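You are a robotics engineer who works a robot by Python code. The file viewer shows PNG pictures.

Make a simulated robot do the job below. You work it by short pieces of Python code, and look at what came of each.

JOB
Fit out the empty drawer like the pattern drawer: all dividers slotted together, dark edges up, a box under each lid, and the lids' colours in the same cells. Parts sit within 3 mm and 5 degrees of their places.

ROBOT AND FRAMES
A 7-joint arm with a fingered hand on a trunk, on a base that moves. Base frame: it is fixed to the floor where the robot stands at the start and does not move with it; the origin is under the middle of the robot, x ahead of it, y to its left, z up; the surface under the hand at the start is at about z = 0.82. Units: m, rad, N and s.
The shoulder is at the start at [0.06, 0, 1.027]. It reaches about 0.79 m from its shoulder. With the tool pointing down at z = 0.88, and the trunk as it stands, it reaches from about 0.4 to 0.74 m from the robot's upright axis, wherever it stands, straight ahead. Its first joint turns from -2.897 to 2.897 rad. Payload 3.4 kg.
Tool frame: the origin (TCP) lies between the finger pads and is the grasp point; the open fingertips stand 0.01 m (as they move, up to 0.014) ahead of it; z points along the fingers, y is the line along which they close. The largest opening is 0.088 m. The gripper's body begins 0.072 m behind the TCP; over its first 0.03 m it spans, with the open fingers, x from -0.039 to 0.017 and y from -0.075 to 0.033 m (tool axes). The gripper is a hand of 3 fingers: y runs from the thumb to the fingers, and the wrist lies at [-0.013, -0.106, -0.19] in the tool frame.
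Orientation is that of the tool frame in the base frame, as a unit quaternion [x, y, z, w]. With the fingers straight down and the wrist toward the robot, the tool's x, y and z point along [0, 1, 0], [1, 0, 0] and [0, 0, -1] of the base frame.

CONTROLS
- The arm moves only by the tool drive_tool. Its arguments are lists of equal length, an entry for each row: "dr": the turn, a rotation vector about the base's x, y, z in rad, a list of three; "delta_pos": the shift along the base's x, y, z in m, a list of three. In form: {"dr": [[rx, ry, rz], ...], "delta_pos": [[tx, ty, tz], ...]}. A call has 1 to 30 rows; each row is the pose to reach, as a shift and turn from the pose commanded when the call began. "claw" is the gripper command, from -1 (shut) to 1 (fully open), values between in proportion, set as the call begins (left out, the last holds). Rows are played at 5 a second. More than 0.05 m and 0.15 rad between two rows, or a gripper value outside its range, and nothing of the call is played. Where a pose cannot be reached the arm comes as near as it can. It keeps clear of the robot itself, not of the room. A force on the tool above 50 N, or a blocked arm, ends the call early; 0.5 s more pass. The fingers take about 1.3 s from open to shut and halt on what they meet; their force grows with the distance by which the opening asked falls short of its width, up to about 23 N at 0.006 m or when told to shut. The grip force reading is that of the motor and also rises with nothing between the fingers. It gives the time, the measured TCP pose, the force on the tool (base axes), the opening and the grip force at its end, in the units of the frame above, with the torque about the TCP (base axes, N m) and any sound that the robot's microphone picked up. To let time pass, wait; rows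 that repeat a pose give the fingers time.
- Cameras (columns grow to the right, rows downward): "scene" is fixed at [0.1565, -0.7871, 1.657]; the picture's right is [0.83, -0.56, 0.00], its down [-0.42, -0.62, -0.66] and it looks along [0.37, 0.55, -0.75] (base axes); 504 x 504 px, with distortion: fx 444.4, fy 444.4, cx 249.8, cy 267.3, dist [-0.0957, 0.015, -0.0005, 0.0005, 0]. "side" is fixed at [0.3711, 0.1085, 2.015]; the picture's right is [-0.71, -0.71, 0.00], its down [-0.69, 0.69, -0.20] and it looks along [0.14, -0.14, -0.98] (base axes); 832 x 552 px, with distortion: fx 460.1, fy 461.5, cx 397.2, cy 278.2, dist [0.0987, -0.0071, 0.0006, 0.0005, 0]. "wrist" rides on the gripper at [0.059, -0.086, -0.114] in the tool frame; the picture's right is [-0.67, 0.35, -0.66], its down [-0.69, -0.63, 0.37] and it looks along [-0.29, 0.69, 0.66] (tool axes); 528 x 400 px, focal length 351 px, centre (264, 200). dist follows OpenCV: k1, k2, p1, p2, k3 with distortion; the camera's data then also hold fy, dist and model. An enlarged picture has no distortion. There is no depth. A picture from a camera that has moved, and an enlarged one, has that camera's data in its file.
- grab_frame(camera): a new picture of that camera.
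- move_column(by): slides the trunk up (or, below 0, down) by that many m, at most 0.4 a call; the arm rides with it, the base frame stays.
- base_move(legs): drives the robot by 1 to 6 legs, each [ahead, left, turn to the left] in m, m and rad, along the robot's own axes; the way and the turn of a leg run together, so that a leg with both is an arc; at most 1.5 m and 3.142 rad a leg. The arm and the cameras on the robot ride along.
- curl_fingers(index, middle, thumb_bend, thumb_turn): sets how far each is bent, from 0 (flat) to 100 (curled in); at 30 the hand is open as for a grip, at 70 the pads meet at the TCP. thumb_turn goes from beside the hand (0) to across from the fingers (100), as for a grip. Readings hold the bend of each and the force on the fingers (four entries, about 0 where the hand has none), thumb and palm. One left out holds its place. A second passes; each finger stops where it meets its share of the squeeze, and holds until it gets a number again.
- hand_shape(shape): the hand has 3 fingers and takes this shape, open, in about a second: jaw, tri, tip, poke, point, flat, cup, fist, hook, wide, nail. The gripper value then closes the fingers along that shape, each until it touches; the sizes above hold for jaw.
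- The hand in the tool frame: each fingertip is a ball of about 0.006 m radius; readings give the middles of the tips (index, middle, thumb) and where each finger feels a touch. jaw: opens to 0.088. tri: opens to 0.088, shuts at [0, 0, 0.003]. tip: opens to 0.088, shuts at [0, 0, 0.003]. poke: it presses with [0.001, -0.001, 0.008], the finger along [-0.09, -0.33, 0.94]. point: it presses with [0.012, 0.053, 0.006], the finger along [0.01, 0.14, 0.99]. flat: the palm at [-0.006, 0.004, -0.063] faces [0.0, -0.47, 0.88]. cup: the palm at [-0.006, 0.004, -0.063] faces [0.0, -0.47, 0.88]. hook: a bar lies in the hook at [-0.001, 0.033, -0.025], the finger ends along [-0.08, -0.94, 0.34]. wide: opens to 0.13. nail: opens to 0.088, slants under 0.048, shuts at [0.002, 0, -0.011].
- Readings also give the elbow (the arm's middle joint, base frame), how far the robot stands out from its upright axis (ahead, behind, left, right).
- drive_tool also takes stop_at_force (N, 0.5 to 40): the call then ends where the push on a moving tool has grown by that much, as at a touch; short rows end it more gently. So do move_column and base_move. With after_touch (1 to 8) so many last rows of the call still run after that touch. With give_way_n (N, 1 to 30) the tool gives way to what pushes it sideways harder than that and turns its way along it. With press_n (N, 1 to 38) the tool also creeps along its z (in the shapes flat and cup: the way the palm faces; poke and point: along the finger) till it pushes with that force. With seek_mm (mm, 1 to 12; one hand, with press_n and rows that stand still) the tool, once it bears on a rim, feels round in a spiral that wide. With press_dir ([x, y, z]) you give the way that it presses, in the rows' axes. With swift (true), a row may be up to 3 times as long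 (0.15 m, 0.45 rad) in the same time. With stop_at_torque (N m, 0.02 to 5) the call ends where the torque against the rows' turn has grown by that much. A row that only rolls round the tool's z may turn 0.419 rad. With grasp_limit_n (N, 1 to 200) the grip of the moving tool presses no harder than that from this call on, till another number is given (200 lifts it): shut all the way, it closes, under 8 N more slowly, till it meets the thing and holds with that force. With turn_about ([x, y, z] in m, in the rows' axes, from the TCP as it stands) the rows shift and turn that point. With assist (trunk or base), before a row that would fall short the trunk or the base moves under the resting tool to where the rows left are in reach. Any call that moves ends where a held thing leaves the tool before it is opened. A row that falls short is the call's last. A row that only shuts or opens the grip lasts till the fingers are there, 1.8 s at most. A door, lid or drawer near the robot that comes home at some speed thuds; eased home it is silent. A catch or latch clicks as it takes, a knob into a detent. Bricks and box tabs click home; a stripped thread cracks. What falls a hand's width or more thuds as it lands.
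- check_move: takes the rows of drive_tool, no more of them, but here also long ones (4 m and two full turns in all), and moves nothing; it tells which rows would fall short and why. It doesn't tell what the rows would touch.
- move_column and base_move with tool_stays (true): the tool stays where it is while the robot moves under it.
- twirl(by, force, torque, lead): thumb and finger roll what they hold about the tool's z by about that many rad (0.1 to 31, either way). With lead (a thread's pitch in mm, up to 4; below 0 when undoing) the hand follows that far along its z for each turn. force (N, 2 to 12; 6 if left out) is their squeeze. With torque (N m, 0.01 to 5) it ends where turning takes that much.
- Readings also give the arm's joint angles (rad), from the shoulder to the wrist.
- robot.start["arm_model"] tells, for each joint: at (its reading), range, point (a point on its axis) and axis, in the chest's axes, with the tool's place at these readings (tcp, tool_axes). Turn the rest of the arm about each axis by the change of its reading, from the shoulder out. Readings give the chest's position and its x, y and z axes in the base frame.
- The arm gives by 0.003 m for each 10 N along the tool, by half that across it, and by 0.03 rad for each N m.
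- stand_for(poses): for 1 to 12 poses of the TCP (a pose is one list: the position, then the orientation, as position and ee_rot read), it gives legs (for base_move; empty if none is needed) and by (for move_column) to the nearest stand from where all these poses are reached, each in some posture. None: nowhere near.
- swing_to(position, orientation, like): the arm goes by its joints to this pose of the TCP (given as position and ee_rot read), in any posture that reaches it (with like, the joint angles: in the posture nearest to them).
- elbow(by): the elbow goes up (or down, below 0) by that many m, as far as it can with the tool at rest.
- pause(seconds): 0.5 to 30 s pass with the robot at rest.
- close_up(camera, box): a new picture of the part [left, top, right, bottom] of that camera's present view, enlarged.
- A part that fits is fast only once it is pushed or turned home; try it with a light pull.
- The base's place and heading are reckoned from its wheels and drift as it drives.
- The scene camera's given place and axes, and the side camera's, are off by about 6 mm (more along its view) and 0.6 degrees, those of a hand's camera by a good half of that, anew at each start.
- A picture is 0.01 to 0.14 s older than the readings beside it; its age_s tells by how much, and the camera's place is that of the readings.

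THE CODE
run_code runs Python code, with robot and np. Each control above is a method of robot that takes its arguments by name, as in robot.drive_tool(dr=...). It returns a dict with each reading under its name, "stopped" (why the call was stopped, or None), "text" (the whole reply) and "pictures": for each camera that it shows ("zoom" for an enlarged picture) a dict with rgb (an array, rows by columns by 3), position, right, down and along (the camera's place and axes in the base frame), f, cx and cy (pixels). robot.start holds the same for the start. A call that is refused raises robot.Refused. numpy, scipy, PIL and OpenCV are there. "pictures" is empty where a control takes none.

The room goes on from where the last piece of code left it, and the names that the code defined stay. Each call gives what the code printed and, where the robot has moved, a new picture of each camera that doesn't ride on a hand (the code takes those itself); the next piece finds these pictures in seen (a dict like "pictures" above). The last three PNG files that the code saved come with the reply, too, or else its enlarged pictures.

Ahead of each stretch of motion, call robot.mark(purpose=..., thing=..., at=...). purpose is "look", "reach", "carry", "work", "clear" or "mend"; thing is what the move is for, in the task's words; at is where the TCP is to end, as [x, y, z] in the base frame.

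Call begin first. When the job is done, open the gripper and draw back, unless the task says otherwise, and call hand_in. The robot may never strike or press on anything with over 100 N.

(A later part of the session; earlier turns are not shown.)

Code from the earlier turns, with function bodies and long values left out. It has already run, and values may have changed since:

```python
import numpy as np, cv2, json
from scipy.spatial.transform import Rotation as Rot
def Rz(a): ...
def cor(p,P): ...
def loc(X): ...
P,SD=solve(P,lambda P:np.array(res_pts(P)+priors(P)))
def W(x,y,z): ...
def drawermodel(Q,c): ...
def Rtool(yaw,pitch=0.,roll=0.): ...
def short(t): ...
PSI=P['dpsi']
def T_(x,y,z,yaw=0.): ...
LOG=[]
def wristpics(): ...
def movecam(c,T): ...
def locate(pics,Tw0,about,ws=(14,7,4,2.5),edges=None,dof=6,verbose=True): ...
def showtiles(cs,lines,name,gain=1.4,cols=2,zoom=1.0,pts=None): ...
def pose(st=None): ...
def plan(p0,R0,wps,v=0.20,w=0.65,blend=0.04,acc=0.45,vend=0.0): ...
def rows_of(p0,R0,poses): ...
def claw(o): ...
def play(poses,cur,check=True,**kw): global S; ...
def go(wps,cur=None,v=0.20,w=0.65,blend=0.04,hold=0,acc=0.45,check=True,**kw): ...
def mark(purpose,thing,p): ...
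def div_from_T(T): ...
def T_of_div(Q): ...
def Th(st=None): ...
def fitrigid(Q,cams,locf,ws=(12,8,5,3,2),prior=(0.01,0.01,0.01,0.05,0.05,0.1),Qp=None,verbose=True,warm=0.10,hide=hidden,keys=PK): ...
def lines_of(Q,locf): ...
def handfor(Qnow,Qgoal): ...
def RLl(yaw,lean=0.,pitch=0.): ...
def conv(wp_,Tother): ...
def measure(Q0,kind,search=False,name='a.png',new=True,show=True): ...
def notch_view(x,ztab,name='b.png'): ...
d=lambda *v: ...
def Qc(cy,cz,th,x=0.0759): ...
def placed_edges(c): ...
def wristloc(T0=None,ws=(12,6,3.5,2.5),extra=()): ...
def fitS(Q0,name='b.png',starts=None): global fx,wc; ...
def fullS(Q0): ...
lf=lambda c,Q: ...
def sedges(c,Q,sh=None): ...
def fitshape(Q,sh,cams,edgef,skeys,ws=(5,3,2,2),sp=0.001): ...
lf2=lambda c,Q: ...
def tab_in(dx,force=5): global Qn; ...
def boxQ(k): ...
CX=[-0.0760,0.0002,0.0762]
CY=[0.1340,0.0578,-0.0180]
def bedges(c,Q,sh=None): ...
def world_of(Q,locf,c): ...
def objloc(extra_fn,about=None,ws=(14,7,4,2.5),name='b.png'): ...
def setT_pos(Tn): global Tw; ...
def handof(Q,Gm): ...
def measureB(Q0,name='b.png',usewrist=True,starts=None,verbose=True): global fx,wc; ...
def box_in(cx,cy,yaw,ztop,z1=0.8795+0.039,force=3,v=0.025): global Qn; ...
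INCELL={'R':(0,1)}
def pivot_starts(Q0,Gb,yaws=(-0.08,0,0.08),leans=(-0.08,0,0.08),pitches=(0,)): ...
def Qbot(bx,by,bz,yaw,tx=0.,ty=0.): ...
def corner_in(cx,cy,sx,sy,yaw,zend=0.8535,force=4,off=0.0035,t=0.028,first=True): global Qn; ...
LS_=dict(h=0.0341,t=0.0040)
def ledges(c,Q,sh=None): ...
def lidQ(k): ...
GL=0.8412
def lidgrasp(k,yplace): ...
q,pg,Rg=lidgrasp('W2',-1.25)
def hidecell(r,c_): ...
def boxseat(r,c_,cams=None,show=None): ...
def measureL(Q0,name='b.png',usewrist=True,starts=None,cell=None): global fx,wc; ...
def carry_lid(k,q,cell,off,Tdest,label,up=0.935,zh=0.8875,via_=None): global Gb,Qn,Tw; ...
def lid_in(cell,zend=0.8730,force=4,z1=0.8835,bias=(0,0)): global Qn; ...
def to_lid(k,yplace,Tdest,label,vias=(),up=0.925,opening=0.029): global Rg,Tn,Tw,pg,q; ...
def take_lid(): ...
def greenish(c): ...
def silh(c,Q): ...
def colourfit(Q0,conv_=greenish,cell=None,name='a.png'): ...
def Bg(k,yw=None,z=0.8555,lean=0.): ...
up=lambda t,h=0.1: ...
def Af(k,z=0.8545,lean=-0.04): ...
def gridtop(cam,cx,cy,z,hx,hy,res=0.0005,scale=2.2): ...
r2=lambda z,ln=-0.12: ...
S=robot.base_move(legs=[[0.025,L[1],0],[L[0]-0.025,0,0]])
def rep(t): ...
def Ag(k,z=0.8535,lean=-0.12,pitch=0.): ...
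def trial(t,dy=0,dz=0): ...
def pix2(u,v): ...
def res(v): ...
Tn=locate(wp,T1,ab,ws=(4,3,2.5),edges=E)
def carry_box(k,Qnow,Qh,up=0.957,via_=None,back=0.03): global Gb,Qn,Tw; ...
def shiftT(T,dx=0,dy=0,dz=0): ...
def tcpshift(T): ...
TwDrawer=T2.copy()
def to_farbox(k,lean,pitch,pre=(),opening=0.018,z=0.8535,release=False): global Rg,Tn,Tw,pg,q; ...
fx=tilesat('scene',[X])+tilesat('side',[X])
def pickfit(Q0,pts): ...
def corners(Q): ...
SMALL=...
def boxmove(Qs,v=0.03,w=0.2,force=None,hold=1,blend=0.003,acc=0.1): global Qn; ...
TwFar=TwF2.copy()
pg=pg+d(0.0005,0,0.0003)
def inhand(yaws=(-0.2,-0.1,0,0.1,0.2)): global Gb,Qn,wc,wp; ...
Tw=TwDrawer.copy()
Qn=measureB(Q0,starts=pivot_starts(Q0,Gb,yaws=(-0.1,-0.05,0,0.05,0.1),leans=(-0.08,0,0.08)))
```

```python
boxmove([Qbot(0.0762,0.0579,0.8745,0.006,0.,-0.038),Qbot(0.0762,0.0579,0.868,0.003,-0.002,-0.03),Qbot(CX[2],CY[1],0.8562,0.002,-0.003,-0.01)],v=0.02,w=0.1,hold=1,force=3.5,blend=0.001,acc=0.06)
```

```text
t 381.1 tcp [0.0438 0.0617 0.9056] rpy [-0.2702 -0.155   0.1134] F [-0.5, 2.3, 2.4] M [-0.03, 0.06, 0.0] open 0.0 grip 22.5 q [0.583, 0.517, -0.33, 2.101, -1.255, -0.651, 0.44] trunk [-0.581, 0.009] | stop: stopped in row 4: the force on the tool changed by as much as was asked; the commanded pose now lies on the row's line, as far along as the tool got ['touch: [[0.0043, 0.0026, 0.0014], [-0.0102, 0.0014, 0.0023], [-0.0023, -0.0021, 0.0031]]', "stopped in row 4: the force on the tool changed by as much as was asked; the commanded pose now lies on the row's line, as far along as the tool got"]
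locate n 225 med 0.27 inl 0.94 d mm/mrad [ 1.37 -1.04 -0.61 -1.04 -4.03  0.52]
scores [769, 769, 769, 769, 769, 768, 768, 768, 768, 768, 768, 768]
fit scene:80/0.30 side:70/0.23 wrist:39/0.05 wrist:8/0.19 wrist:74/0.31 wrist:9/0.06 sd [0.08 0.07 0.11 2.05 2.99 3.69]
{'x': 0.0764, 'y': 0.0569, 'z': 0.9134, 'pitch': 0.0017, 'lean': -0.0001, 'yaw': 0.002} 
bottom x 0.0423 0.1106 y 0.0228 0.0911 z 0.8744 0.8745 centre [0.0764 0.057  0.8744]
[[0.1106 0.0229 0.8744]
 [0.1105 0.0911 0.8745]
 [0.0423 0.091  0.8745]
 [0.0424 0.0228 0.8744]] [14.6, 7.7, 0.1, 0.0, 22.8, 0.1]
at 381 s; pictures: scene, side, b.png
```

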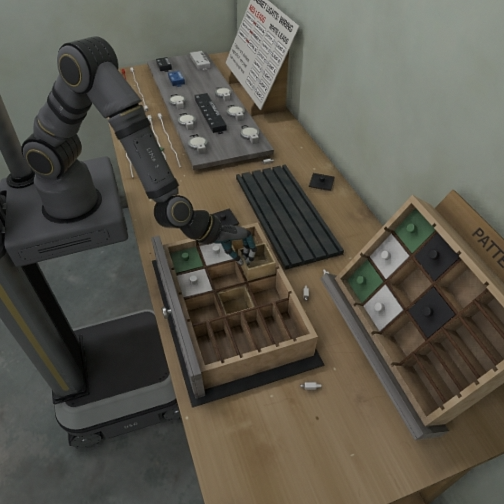

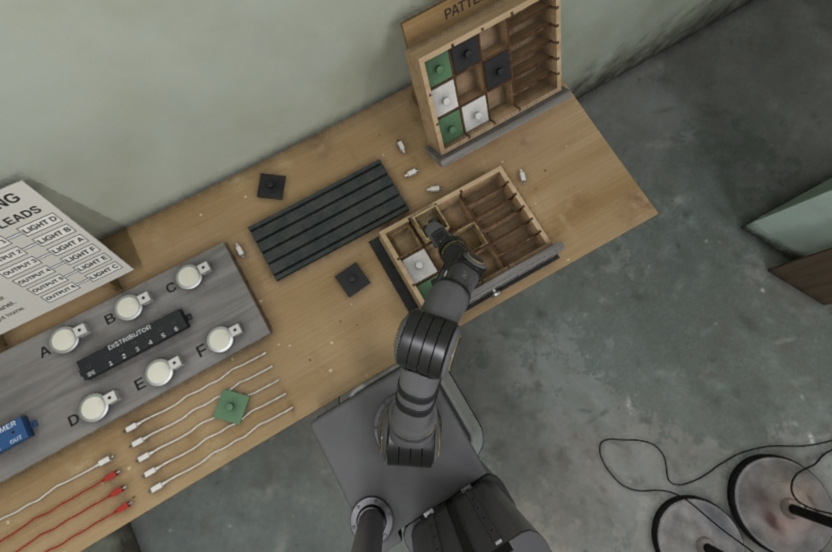

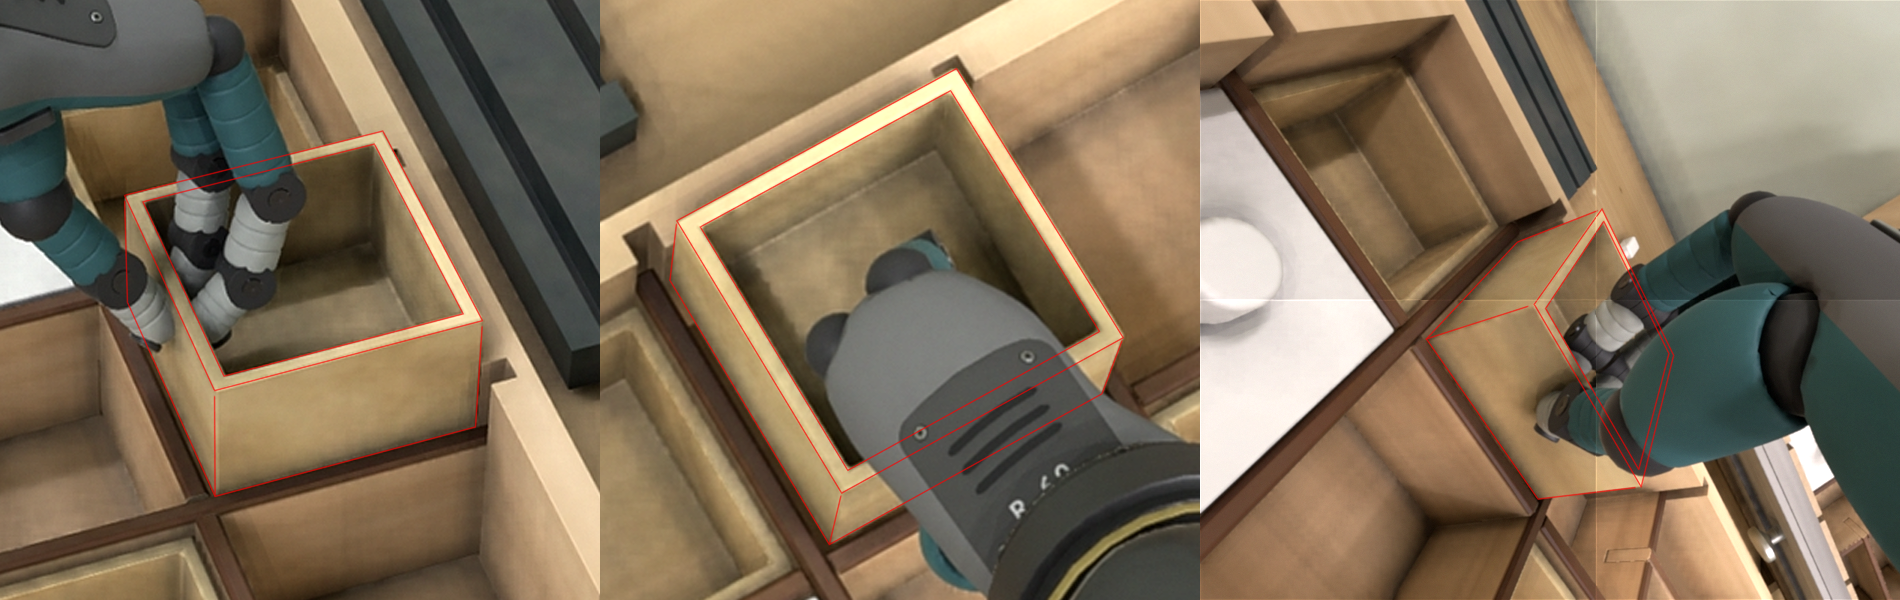

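```python
mark('mend','box',pose()[0]+d(0,0.0012,0.0008))
boxmove([Qbot(0.0762,0.0582,0.8753,0.0,0.,-0.004)],v=0.012,w=0.06,hold=1)
```

```text
t 381.7 tcp [0.0434 0.0618 0.9046] rpy [-0.273  -0.1552  0.1137] F [-0.8, 1.0, 0.8] M [-0.01, 0.02, -0.04] open 0.0 grip 23.0 q [0.583, 0.515, -0.33, 2.105, -1.255, -0.651, 0.44] trunk [-0.581, 0.009] | stop: None ['touch: [[0.0047, 0.0017, 0.0022], [-0.0094, 0.0011, 0.0022], [-0.0016, -0.0015, 0.0025]]']
locate n 225 med 0.27 inl 0.9 d mm/mrad [ 0.45 -0.83  0.48 -2.23 -4.86  1.55]
scores [768, 768, 768, 768, 768, 768, 768, 768, 768, 768, 768, 768]
fit scene:84/0.36 side:73/0.21 wrist:41/0.17 wrist:8/0.38 wrist:70/0.58 wrist:9/0.09 sd [0.08 0.07 0.12 2.44 3.1  3.79]
{'x': 0.0758, 'y': 0.0571, 'z': 0.9137, 'pitch': 0.0102, 'lean': -0.0014, 'yaw': 0.0218} 
bottom x 0.041 0.1107 y 0.0227 0.0924 z 0.8743 0.8751 centre [0.0759 0.0575 0.8747]
[[0.1107 0.0242 0.8744]
 [0.1092 0.0924 0.8751]
 [0.041  0.0909 0.875 ]
 [0.0425 0.0227 0.8743]] [14.2, 7.8, 0.0, 0.0, 22.3, 0.1]
at 382 s; pictures: scene, side, b.png
```

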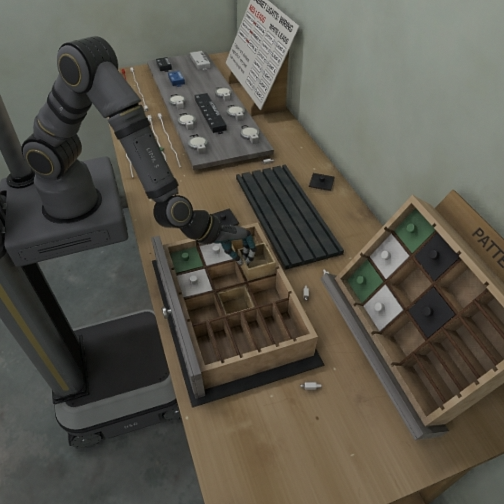

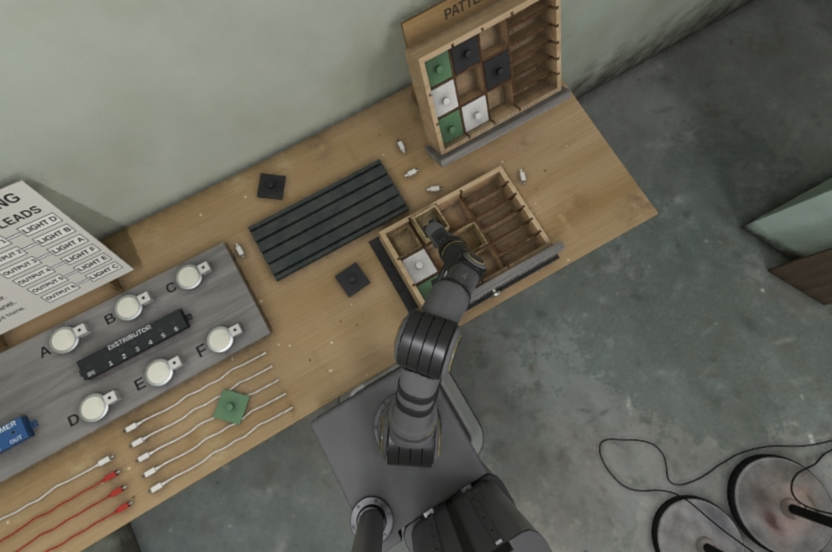

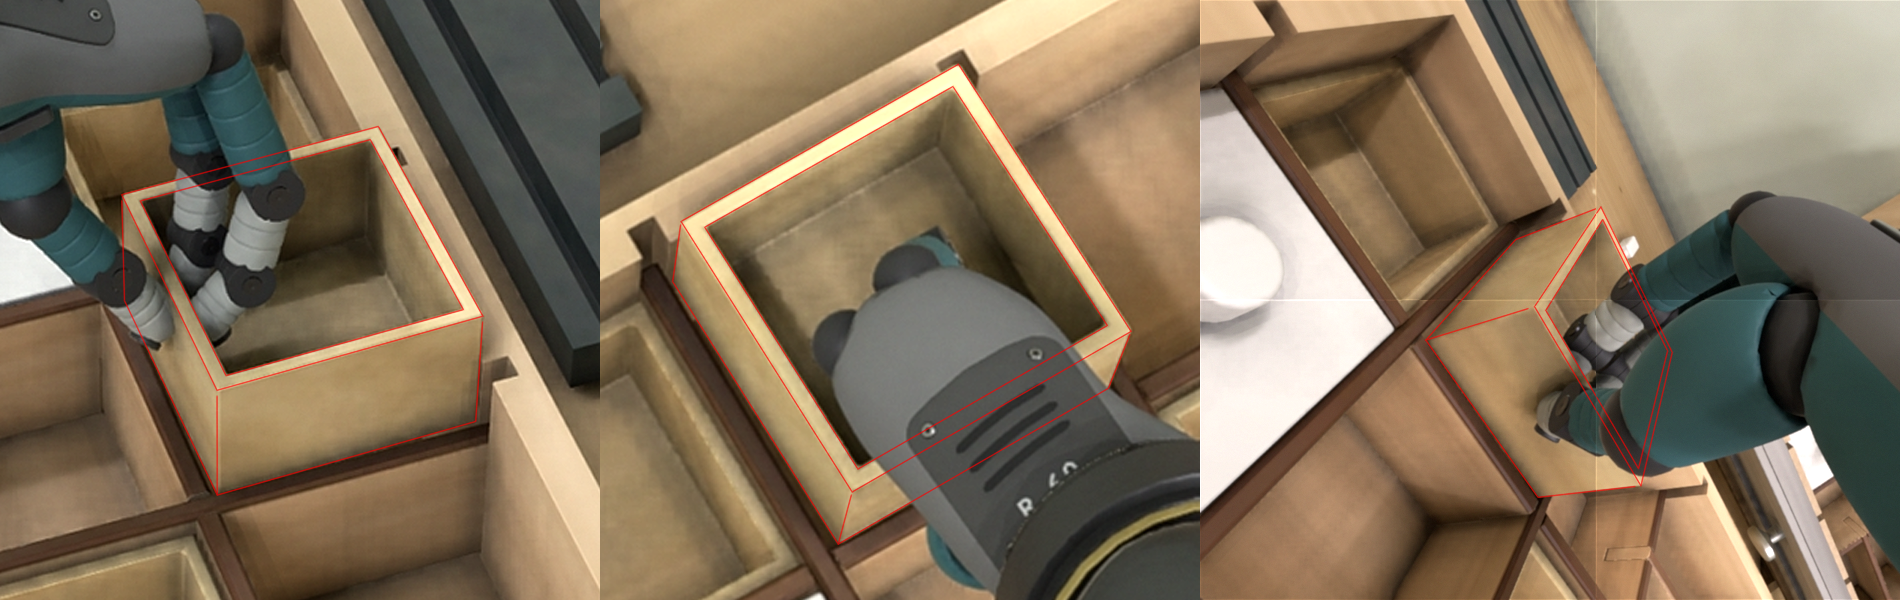

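```python
boxmove([Qbot(0.0762,0.0581,0.8760,-0.003,0.,-0.008)],v=0.012,w=0.06,hold=1)
```

```text
t 382.6 tcp [0.0435 0.0631 0.906 ] rpy [-0.2742 -0.1538  0.0848] F [-0.8, -0.3, -0.3] M [0.01, 0.02, -0.04] open 0.0004 grip 22.9 q [0.571, 0.501, -0.328, 2.122, -1.213, -0.627, 0.429] trunk [-0.581, 0.009] | stop: None ['touch: [[0.0054, 0.0024, 0.0026], [-0.0057, 0.0019, 0.0024], [-0.0014, -0.0028, 0.0015]]']
locate n 179 med 0.39 inl 0.87 d mm/mrad [-0.47 -0.31  1.33  1.69 11.61 -2.33]
scores [702, 699, 698, 698, 698, 698, 697, 697, 697, 697, 697, 578]
fit scene:88/0.53 side:68/0.44 wrist:16/0.53 wrist:8/0.46 wrist:67/0.66 wrist:6/0.99 sd [0.1  0.1  0.16 3.2  4.61 5.6 ]
{'x': 0.0759, 'y': 0.0593, 'z': 0.9139, 'pitch': 0.058, 'lean': 0.0093, 'yaw': 0.0209} 
bottom x 0.0407 0.1103 y 0.0268 0.0963 z 0.8727 0.8773 centre [0.0755 0.0616 0.875 ]
[[0.1103 0.0283 0.8727]
 [0.1089 0.0963 0.8766]
 [0.0407 0.0949 0.8773]
 [0.0421 0.0268 0.8733]] [13.7, 8.8, 0.0, 0.0, 22.8, 0.0]
at 383 s; pictures: scene, side, b.png
```

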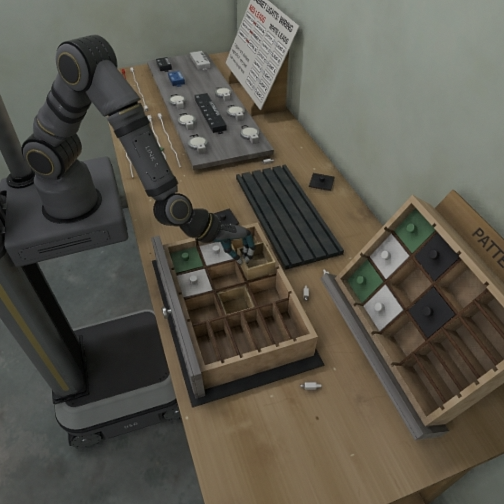

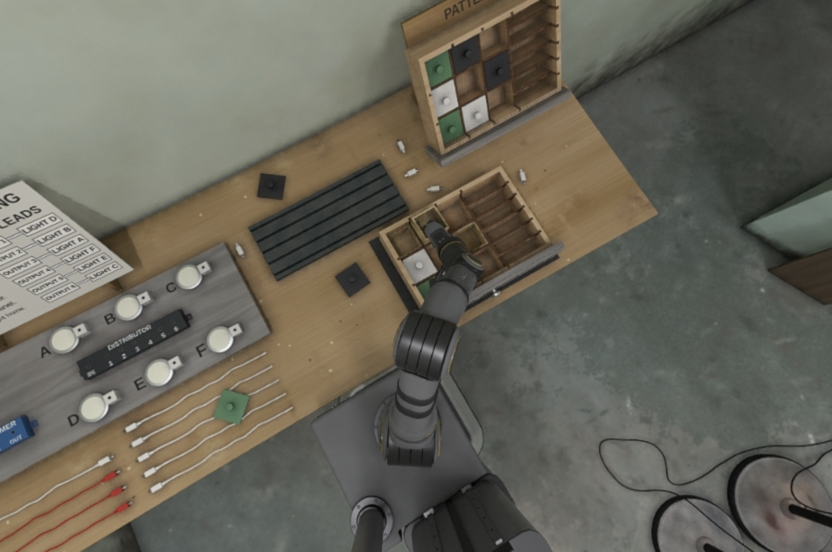

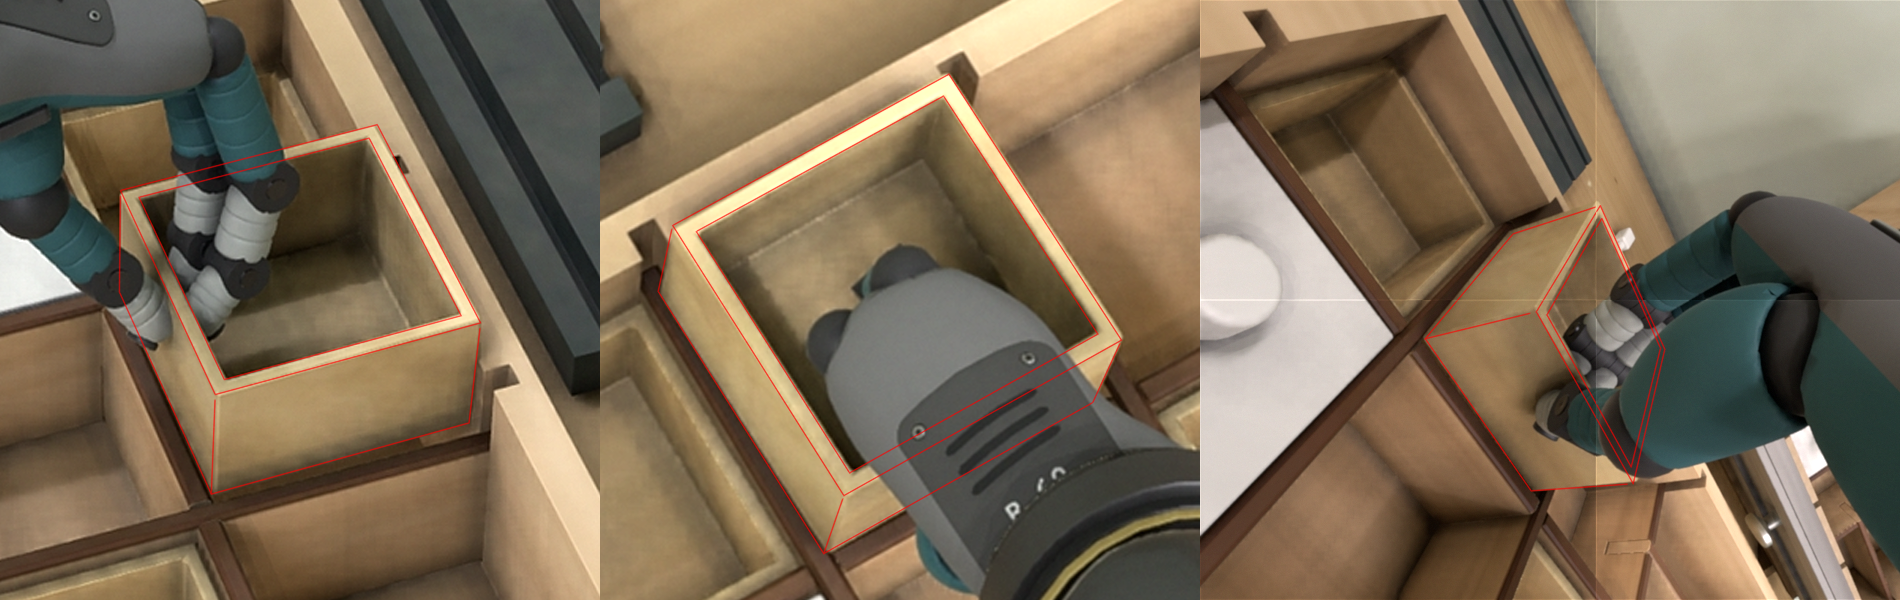

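```python
Qn2=fitrigid(Qn,fx,bedges,ws=(3,2),prior=(0.005,0.005,0.004,0.1,0.1,0.1)); print({k:round(float(v),4) for k,v in Qn2.items()}); print(corners(Qn2))
wp=wristpics(); c=movecam(cor(wp[0],P),Tw)
E=[e for e in drawermodel(P,c) if min((np.array(e[:2])-c['position'])@c['R'][2])>0.04]+placed_edges(c)
T2=locate(wp,shiftT(Tw,0.0007,-0.0008,0),pose()[0],ws=(6,3.5,2.5),edges=E); print(tcpshift(T2))
wc=[{**movecam(cor(p_,P),T2),'ws':2.0,'sg':2.0} for p_ in wp]
Qn3=fitrigid(Qn2,fx+wc,bedges,ws=(3,2),prior=(0.005,0.005,0.004,0.1,0.1,0.1)); print({k:round(float(v),4) for k,v in Qn3.items()}); print(corners(Qn3))
showtiles(wc,[e[:2] for e in E]+lines_of(Qn3,bedges)(wc[0]),'b.png',gain=1.6,zoom=1.2)
```

```text
fit scene:83/0.19 side:73/0.15 sd [0.09 0.09 0.14 3.12 3.96 4.37]
{'x': 0.0757, 'y': 0.0592, 'z': 0.914, 'pitch': 0.0512, 'lean': 0.0067, 'yaw': 0.0316}
[[0.1105 0.0282 0.873 ]
 [0.1084 0.0963 0.8765]
 [0.0402 0.0941 0.877 ]
 [0.0424 0.026  0.8735]]
locate n 178 med 0.36 inl 0.88 d mm/mrad [-0.91  0.61  1.28  1.58 11.21 -2.27]
[-0.34 -0.45  1.27]
fit scene:87/0.30 side:73/0.23 wrist:7/0.38 wrist:8/0.46 wrist:46/0.91 wrist:6/1.36 sd [0.09 0.08 0.12 3.44 3.5  4.6 ]
{'x': 0.0758, 'y': 0.0592, 'z': 0.914, 'pitch': 0.0529, 'lean': 0.0053, 'yaw': 0.0306}
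[[0.1106 0.0282 0.873 ]
 [0.1085 0.0963 0.8766]
 [0.0404 0.0942 0.877 ]
 [0.0424 0.0262 0.8734]]
at 383 s; pictures: b.png
```

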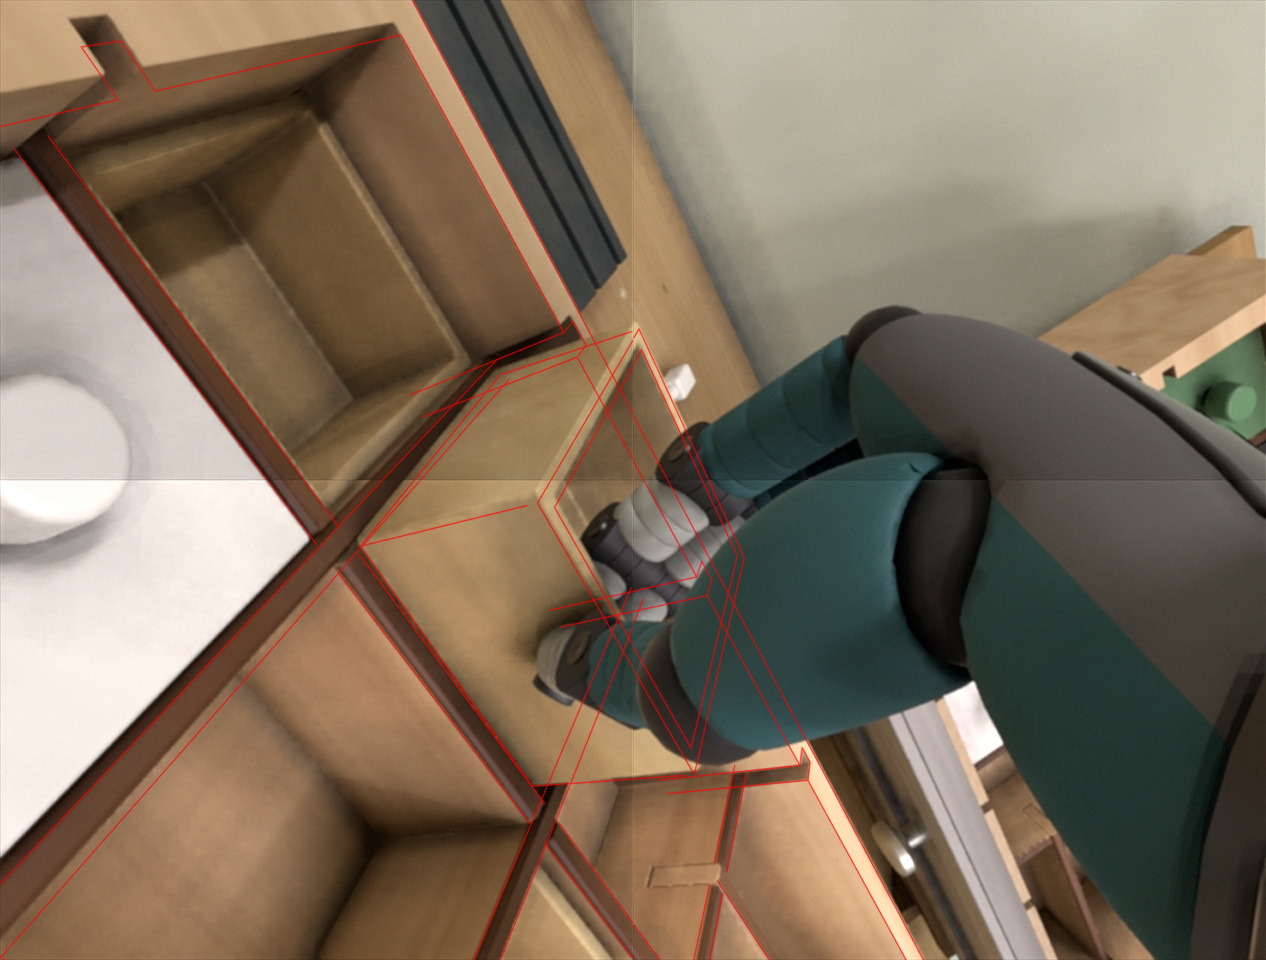

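```python
Qn=Qn2
def measureF(Q0,name='b.png'):
    Q=measureB(Q0,name=name,usewrist=False,starts=SMALL); return Q
def boxmove(Qs,v=0.03,w=0.2,force=None,hold=1,blend=0.003,acc=0.1):
    global Qn
    G=np.linalg.inv(Th())@T_of_div(Qn); hs=[handfor(Qn,Q) for Q in Qs]
    go(hs,v=v,w=w,acc=acc,blend=blend,hold=hold,**({'stop_at_force':force} if force else {}))
    Qn=measureF(div_from_T(Th()@G)); print(corners(Qn),S['finger forces'])
mark('carry','box',pose()[0]+d(0,-0.003,-0.019))
boxmove([Qbot(0.0757,0.0576,0.8747,-0.004,0.004,-0.052)],v=0.012,w=0.07,hold=1)
```

```text
t 384.0 tcp [0.0446 0.0625 0.9065] rpy [-0.2718 -0.1535  0.0457] F [-2.3, 1.5, -0.1] M [0.03, -0.02, -0.05] open 0.0 grip 23.7 q [0.562, 0.499, -0.326, 2.126, -1.169, -0.6, 0.422] trunk [-0.581, 0.009] | stop: None ['touch: [[0.0055, 0.0008, 0.0019], [-0.0052, 0.0015, 0.0021], [-0.0003, -0.0026, 0.003]]']
scores [570, 570, 570, 570, 570, 570, 570, 570, 570, 570, 570, 570]
fit scene:93/0.41 side:69/0.18 sd [0.1  0.08 0.19 3.6  4.63 4.99]
{'x': 0.0759, 'y': 0.0576, 'z': 0.9134, 'pitch': 0.0588, 'lean': -0.0043, 'yaw': 0.0306} 
bottom x 0.0409 0.1111 y 0.0248 0.0949 z 0.8724 0.8767 centre [0.076  0.0598 0.8745]
[[0.1111 0.0269 0.8727]
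 [0.109  0.0949 0.8767]
 [0.0409 0.0928 0.8764]
 [0.043  0.0248 0.8724]] [13.6, 8.5, 0.1, 0.1, 23.0, 0.0]
at 384 s; pictures: scene, side, b.png
```

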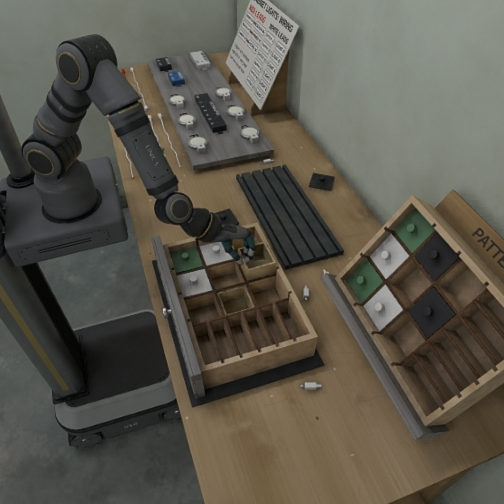

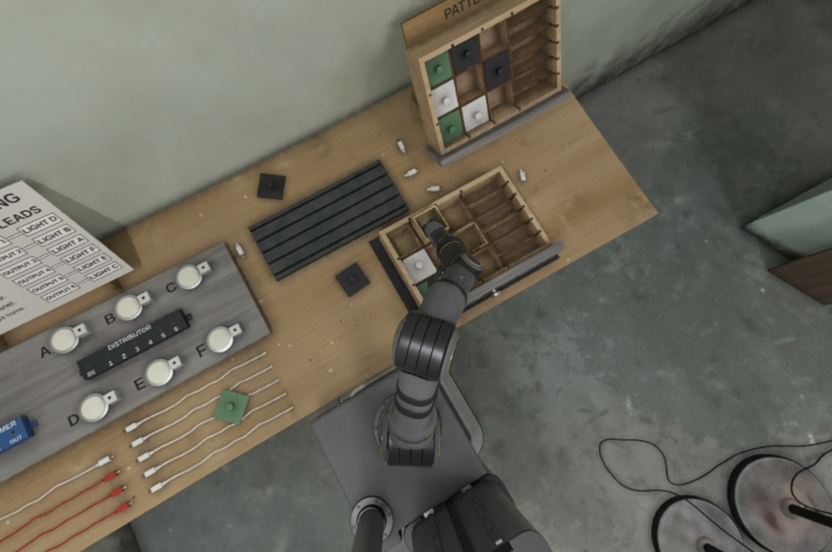

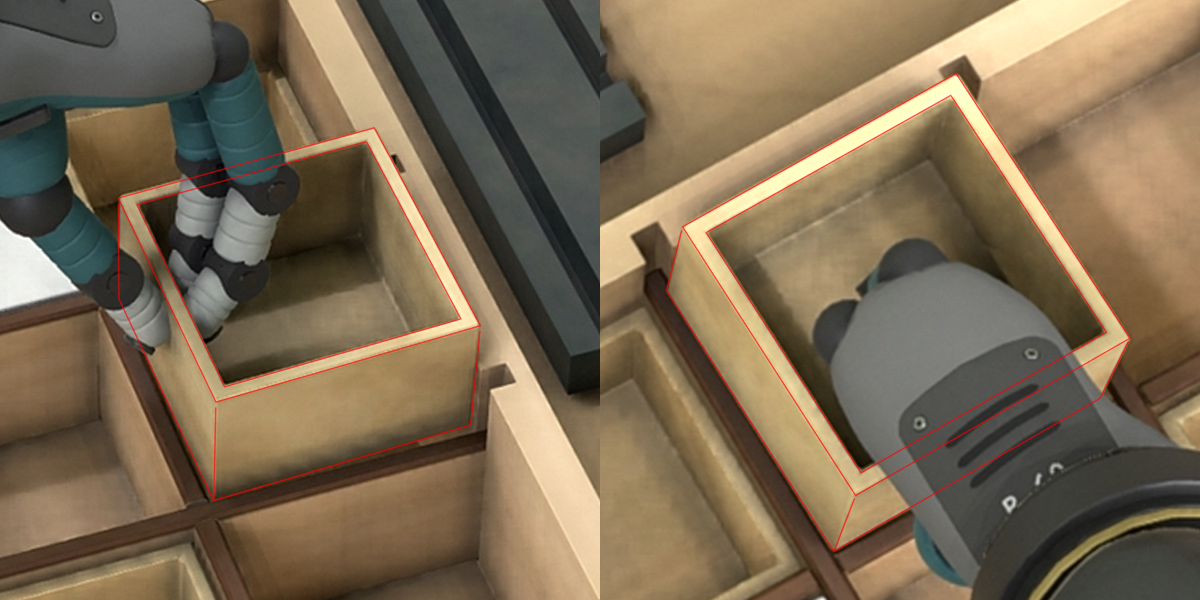

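```python
def handmove(dv,yaw=0.,v=0.012,hold=1,force=None):
    global Qn
    G=np.linalg.inv(Th())@T_of_div(Qn); p,R=pose()
    go([(p+d(*dv),Rz(yaw)@R)],v=v,w=0.07,acc=0.1,hold=hold,**({'stop_at_force':force} if force else {}))
    Qn=measureF(div_from_T(Th()@G)); print(corners(Qn),S['finger forces'])
handmove((-0.0013,-0.0007,0.0002),hold=2)
```

```text
t 384.9 tcp [0.0438 0.0615 0.9058] rpy [-0.2718 -0.1535  0.0457] F [-0.2, -0.6, -0.3] M [0.0, 0.02, -0.01] open 0.0 grip 23.1 q [0.564, 0.501, -0.326, 2.126, -1.173, -0.604, 0.422] trunk [-0.581, 0.009] | stop: None ['mean force: [-0.34, 0.17, -0.28]', 'touch: [[0.0055, 0.0005, 0.0023], [-0.0096, 0.0023, 0.0037], [-0.0005, -0.0029, 0.0025]]']
scores [575, 575, 575, 575, 575, 575, 575, 575, 575, 575, 575, 575]
fit scene:84/0.25 side:73/0.24 sd [0.09 0.09 0.16 3.27 4.12 4.7 ]
{'x': 0.075, 'y': 0.0553, 'z': 0.9148, 'pitch': 0.0639, 'lean': -0.0396, 'yaw': -0.0013} 
bottom x 0.0425 0.1107 y 0.0237 0.0919 z 0.8724 0.8795 centre [0.0766 0.0578 0.8759]
[[0.1107 0.0237 0.8751]
 [0.1106 0.0918 0.8795]
 [0.0425 0.0919 0.8768]
 [0.0425 0.0238 0.8724]] [14.8, 6.9, 0.0, 0.0, 22.1, 0.1]
at 385 s; pictures: scene, side, b.png
```

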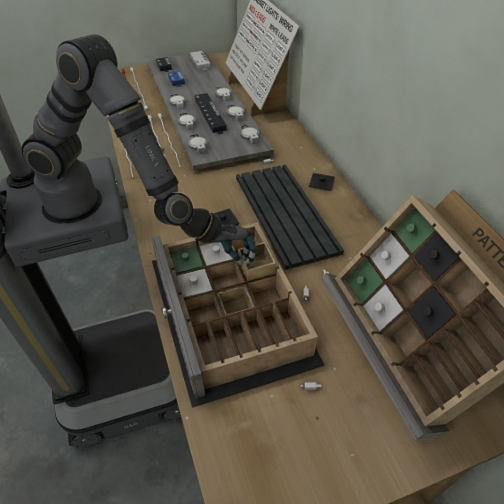

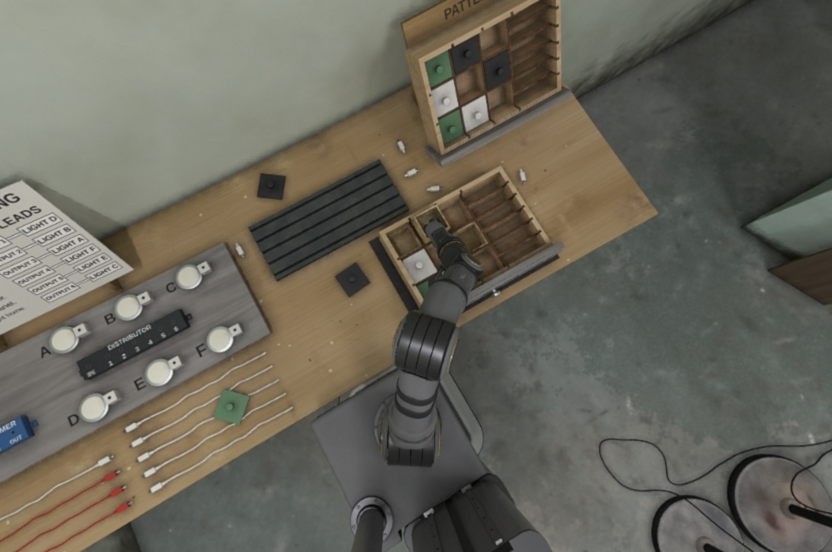

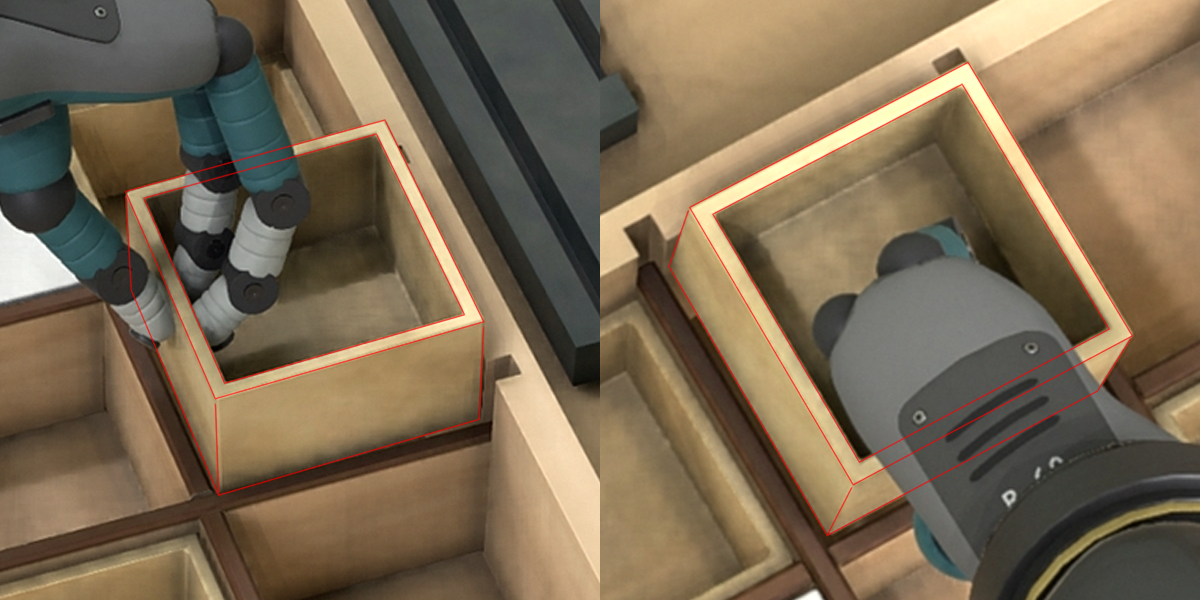

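```python
boxmove([Qbot(0.0764,0.0579,0.8685,-0.001,-0.035,-0.058),Qbot(0.0763,0.0579,0.8565,-0.001,-0.012,-0.015)],v=0.02,w=0.1,hold=1,force=4,blend=0.003,acc=0.06)
```

```text
t 386.9 tcp [0.044  0.0628 0.8878] rpy [-0.3237 -0.127   0.052 ] F [-0.5, 0.3, 1.0] M [-0.03, 0.0, -0.02] open 0.0 grip 22.9 q [0.525, 0.546, -0.333, 2.136, -1.026, -0.586, 0.272] trunk [-0.581, 0.009] | stop: None ['touch: [[0.0053, 0.0014, 0.0015], [-0.0081, 0.0001, 0.0033], [0.0008, -0.0024, 0.0033]]']
scores [524, 524, 524, 524, 524, 524, 524, 524, 524, 524, 524, 487]
fit scene:76/0.26 side:60/0.18 sd [0.09 0.09 0.18 3.22 5.03 5.94]
{'x': 0.0754, 'y': 0.0577, 'z': 0.8965, 'pitch': 0.0131, 'lean': -0.0292, 'yaw': 0.0049} 
bottom x 0.0423 0.1108 y 0.024 0.0925 z 0.8561 0.859 centre [0.0766 0.0583 0.8575]
[[0.1108 0.0243 0.8581]
 [0.1105 0.0925 0.859 ]
 [0.0423 0.0922 0.857 ]
 [0.0427 0.024  0.8561]] [14.1, 8.4, 0.0, 0.0, 22.6, 0.0]
at 387 s; pictures: scene, side, b.png
```

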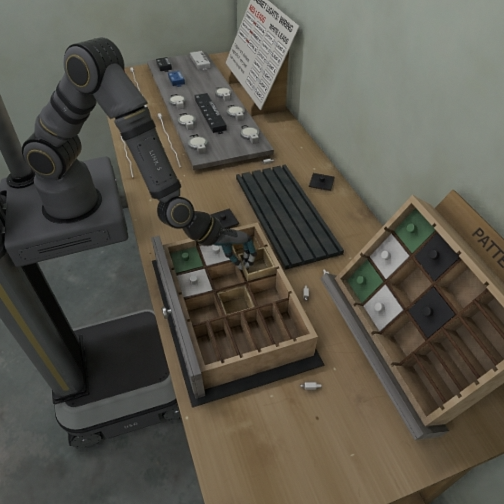

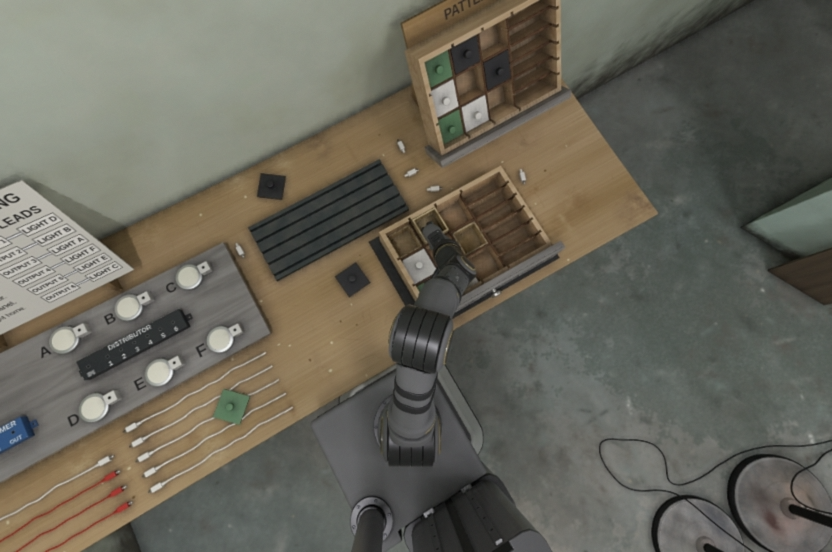

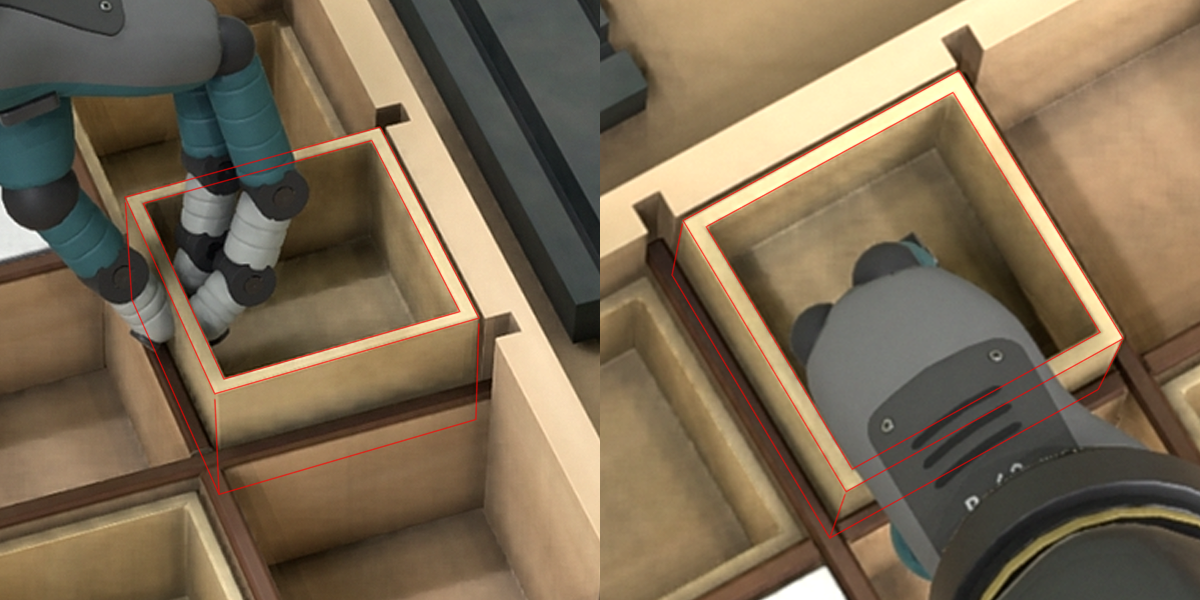

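```python
print(GL,LS_)
for s_ in LOG:
    if s_.get('grasp_force',0)>5 and 0.008<s_['opening']<0.02:
        p_,R_=np.array(s_['position']),Rot.from_quat(s_['ee_rot']).as_matrix(); e=Rot.from_matrix(Rz(-PSI)@R_@Rtool(0).T).as_euler('xyz')
        print(s_['time_s'],loc(p_).round(3),e.round(2),s_['opening'],s_['finger forces'],s_['touch'])
def tp(wps):
    p,R=pose(); ps=plan(p,R,wps,v=0.24,w=0.72); r=rows_of(p,R,ps[::max(1,int(np.ceil(len(ps)/29)))]+[ps[-1]]); return short(robot.check_move(**r))
p,R=pose(); l=loc(p); lift=(W(l[0],l[1],0.935),R)
qb=lidQ('B2'); 
for yaw,pitch in ((0,0),(-0.25,0.15),(-0.45,0.3),(-0.55,0.4),(-0.7,0.5),(0.25,-0.2),(0.4,-0.35),(0.6,-0.5)):
    out=[]
    for lean in (0,-0.05,-0.1,-0.15,-0.2,-0.25):
        t=conv((W(qb['x'],qb['y'],GL),RLl(yaw,lean,pitch)),TwFar)
        out.append(tp([lift,(t[0]+d(-0.05,0,0.08),t[1]),t])[:2])
    print(yaw,pitch,out)
```

```text
0.8412 {'h': 0.0341, 't': 0.004}
286.4 [0.107 0.445 0.842] [ 0.01  0.   -1.39] 0.0123 [5.9, 4.5, 0.0, 0.1, 8.8, 0.0] [[0.0033, 0.0074, 0.0034], [-0.007, 0.0112, 0.0032], [-0.0002, -0.0071, 0.0022]]
290.3 [0.    0.127 0.901] [ 0.01 -0.   -1.26] 0.0101 [5.3, 5.0, 0.1, 0.1, 8.8, 0.0] [[0.003, 0.0081, 0.0034], [-0.0072, 0.0096, 0.003], [-0.0011, -0.0053, 0.0033]]
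293.3 [0.002 0.137 0.889] [ 0.01 -0.04 -1.23] 0.0113 [7.8, 6.7, 0.1, 0.0, 12.2, 0.0] [[0.0027, 0.0084, 0.0031], [-0.0082, 0.0105, 0.0029], [-0.0008, -0.0058, 0.0022]]
294.5 [0.004 0.137 0.888] [ 0.01 -0.04 -1.23] 0.0114 [7.6, 7.0, 0.0, 0.0, 13.8, 0.0] [[0.0029, 0.0082, 0.0029], [-0.0083, 0.0087, 0.0029], [-0.0002, -0.0059, 0.0024]]
300.3 [-0.045  0.335  0.842] [ 0.01  0.   -1.18] 0.0137 [6.4, 3.7, 0.0, 0.0, 10.4, 0.0] [[0.0047, 0.009, 0.003], [-0.0066, 0.0064, 0.0031], [0.0007, -0.0069, 0.0016]]
303.6 [-0.07   0.057  0.9  ] [ 0.01  0.01 -1.72] 0.0132 [6.8, 4.4, 0.0, 0.0, 10.7, 0.1] [[0.0041, 0.008, 0.0029], [-0.0069, 0.0067, 0.0038], [0.0002, -0.0068, 0.0028]]
306.1 [-0.076  0.06   0.889] [ 0.02 -0.03 -1.71] 0.0127 [7.7, 6.1, 0.0, 0.0, 11.7, 0.0] [[0.0037, 0.0082, 0.003], [-0.0065, 0.0071, 0.0037], [0.0008, -0.0068, 0.0023]]
313.3 [-0.089 -0.263  0.84 ] [-0.    0.   -1.76] 0.012 [4.6, 3.8, 0.0, 0.0, 7.7, 0.0] [[0.0029, 0.007, 0.0024], [-0.0068, 0.0065, 0.0033], [-0.0008, -0.0087, 0.0015]]
317.0 [-0.069  0.131  0.9  ] [ 0.01 -0.   -1.79] 0.01 [5.4, 5.3, 0.1, 0.0, 9.6, 0.1] [[0.0029, 0.0062, 0.003], [-0.0081, 0.0072, 0.0042], [-0.0019, -0.008, 0.0018]]
319.8 [-0.073  0.134  0.887] [-0.02 -0.03 -1.77] 0.0123 [8.8, 7.9, 0.0, 0.0, 12.4, 0.2] [[0.0027, 0.0056, 0.0041], [-0.0076, 0.0073, 0.0035], [-0.001, -0.0081, 0.0019]]
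0 0 ['ro', 'ro', 'ro', 'ro', 'ok', 'ok']
-0.25 0.15 ['ro', 'ro', 'ro', 'ro', 'ok', 'ok']
-0.45 0.3 ['ro', 'ro', 'ok', 'ok', 'ok', 'ok']
-0.55 0.4 ['ro', 'ok', 'ok', 'ok', 'ok', 'ok']
-0.7 0.5 ['ok', 'ok', 'ok', 'ok', 'ok', 'ok']
0.25 -0.2 ['ro', 'ro', 'ro', 'ro', 'ok', 'ok']
0.4 -0.35 ['ro', 'ro', 'ro', 'ok', 'ok', 'ok']
0.6 -0.5 ['ro', 'ok', 'ok', 'ok', 'ok', 'ok']
at 387 s; pictures: scene, side
```

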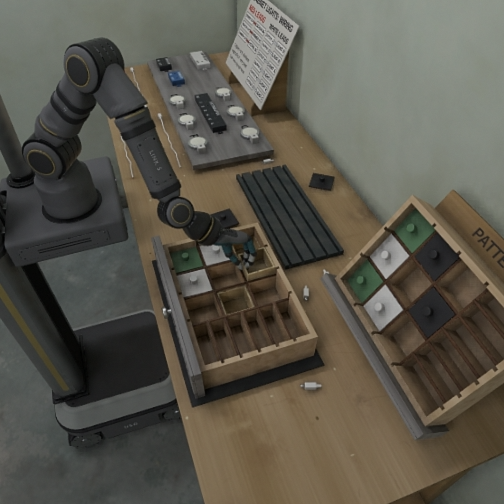

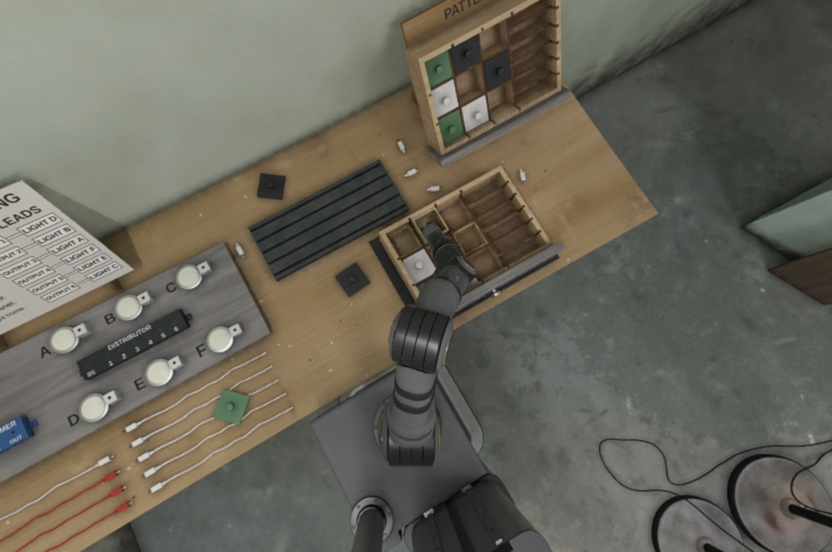

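```python
INCELL['F3']=(2,1)
def lidgrasp(k,yplace,n=0,lean=0.,pitch=0.,z=None):
    q=lidQ(k); dl=(q['yaw']+np.pi/4)%(np.pi/2)-np.pi/4+n*np.pi/2; Rg=RLl(yplace+dl,lean,pitch)
    return {**q,'yaw':dl},W(q['x'],q['y'],GL if z is None else z)+0.0018*Rg[:,0],Rg
def to_lid(k,yplace,Tdest,label,vias=(),up=0.93,opening=0.029,zvia=0.915,dry=False,**kw):
    global q,pg,Rg,Tw,Tn
    q,pg,Rg=lidgrasp(k,yplace,**kw); p,R=pose(); l=loc(p)
    tgt=conv((pg+[0,0,0.02],Rg),Tdest)
    wps=[(W(l[0],l[1],up+0.005),R)]+list(vias)+[(np.r_[tgt[0][:2],zvia],tgt[1]),tgt]
    F=np.array(S['contact_force']); cur=(p-[0,0,0.00045*max(0,F[2])],R)
    ps=[(p,R)]*2+plan(p,R,wps,blend=[0.018]+[0.05]*len(vias)+[0.035])
    c=robot.check_move(**rows_of(*cur,ps[:30]))['text']; print(len(ps),c[:160])
    if dry or not c.startswith('every'): return wps
    mark('reach',label,tgt[0]-[0,0,0.02])
    play(ps+[ps[-1]],cur,claw=claw(opening))
    Tw=Tdest.copy(); Tn=objloc(lambda c:[e for e in world_of(q,ledges,c) if max(e[0][2],e[1][2])<0.825],ws=(10,6,3.5,2.5)); print(tcpshift(Tn))
w1=to_lid('B1',-1.1,TwDrawer,'black lid',dry=True,zvia=0.925)
print(tp(w1+[(pg,Rg),(pg+[0,0,0.1],Rg),T_(CX[2],CY[1],0.935,-1.1),T_(CX[2],CY[1],0.887,-1.1)]))
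```

```text
16 every row is in reach
fingertips at the last pose, as now bent (base frame): [[0.623, 0.01, 0.861], [0.61, 0.006, 0.86], [0.615, 0.018, 0.861]]
ok
at 387 s; pictures: scene, side
```

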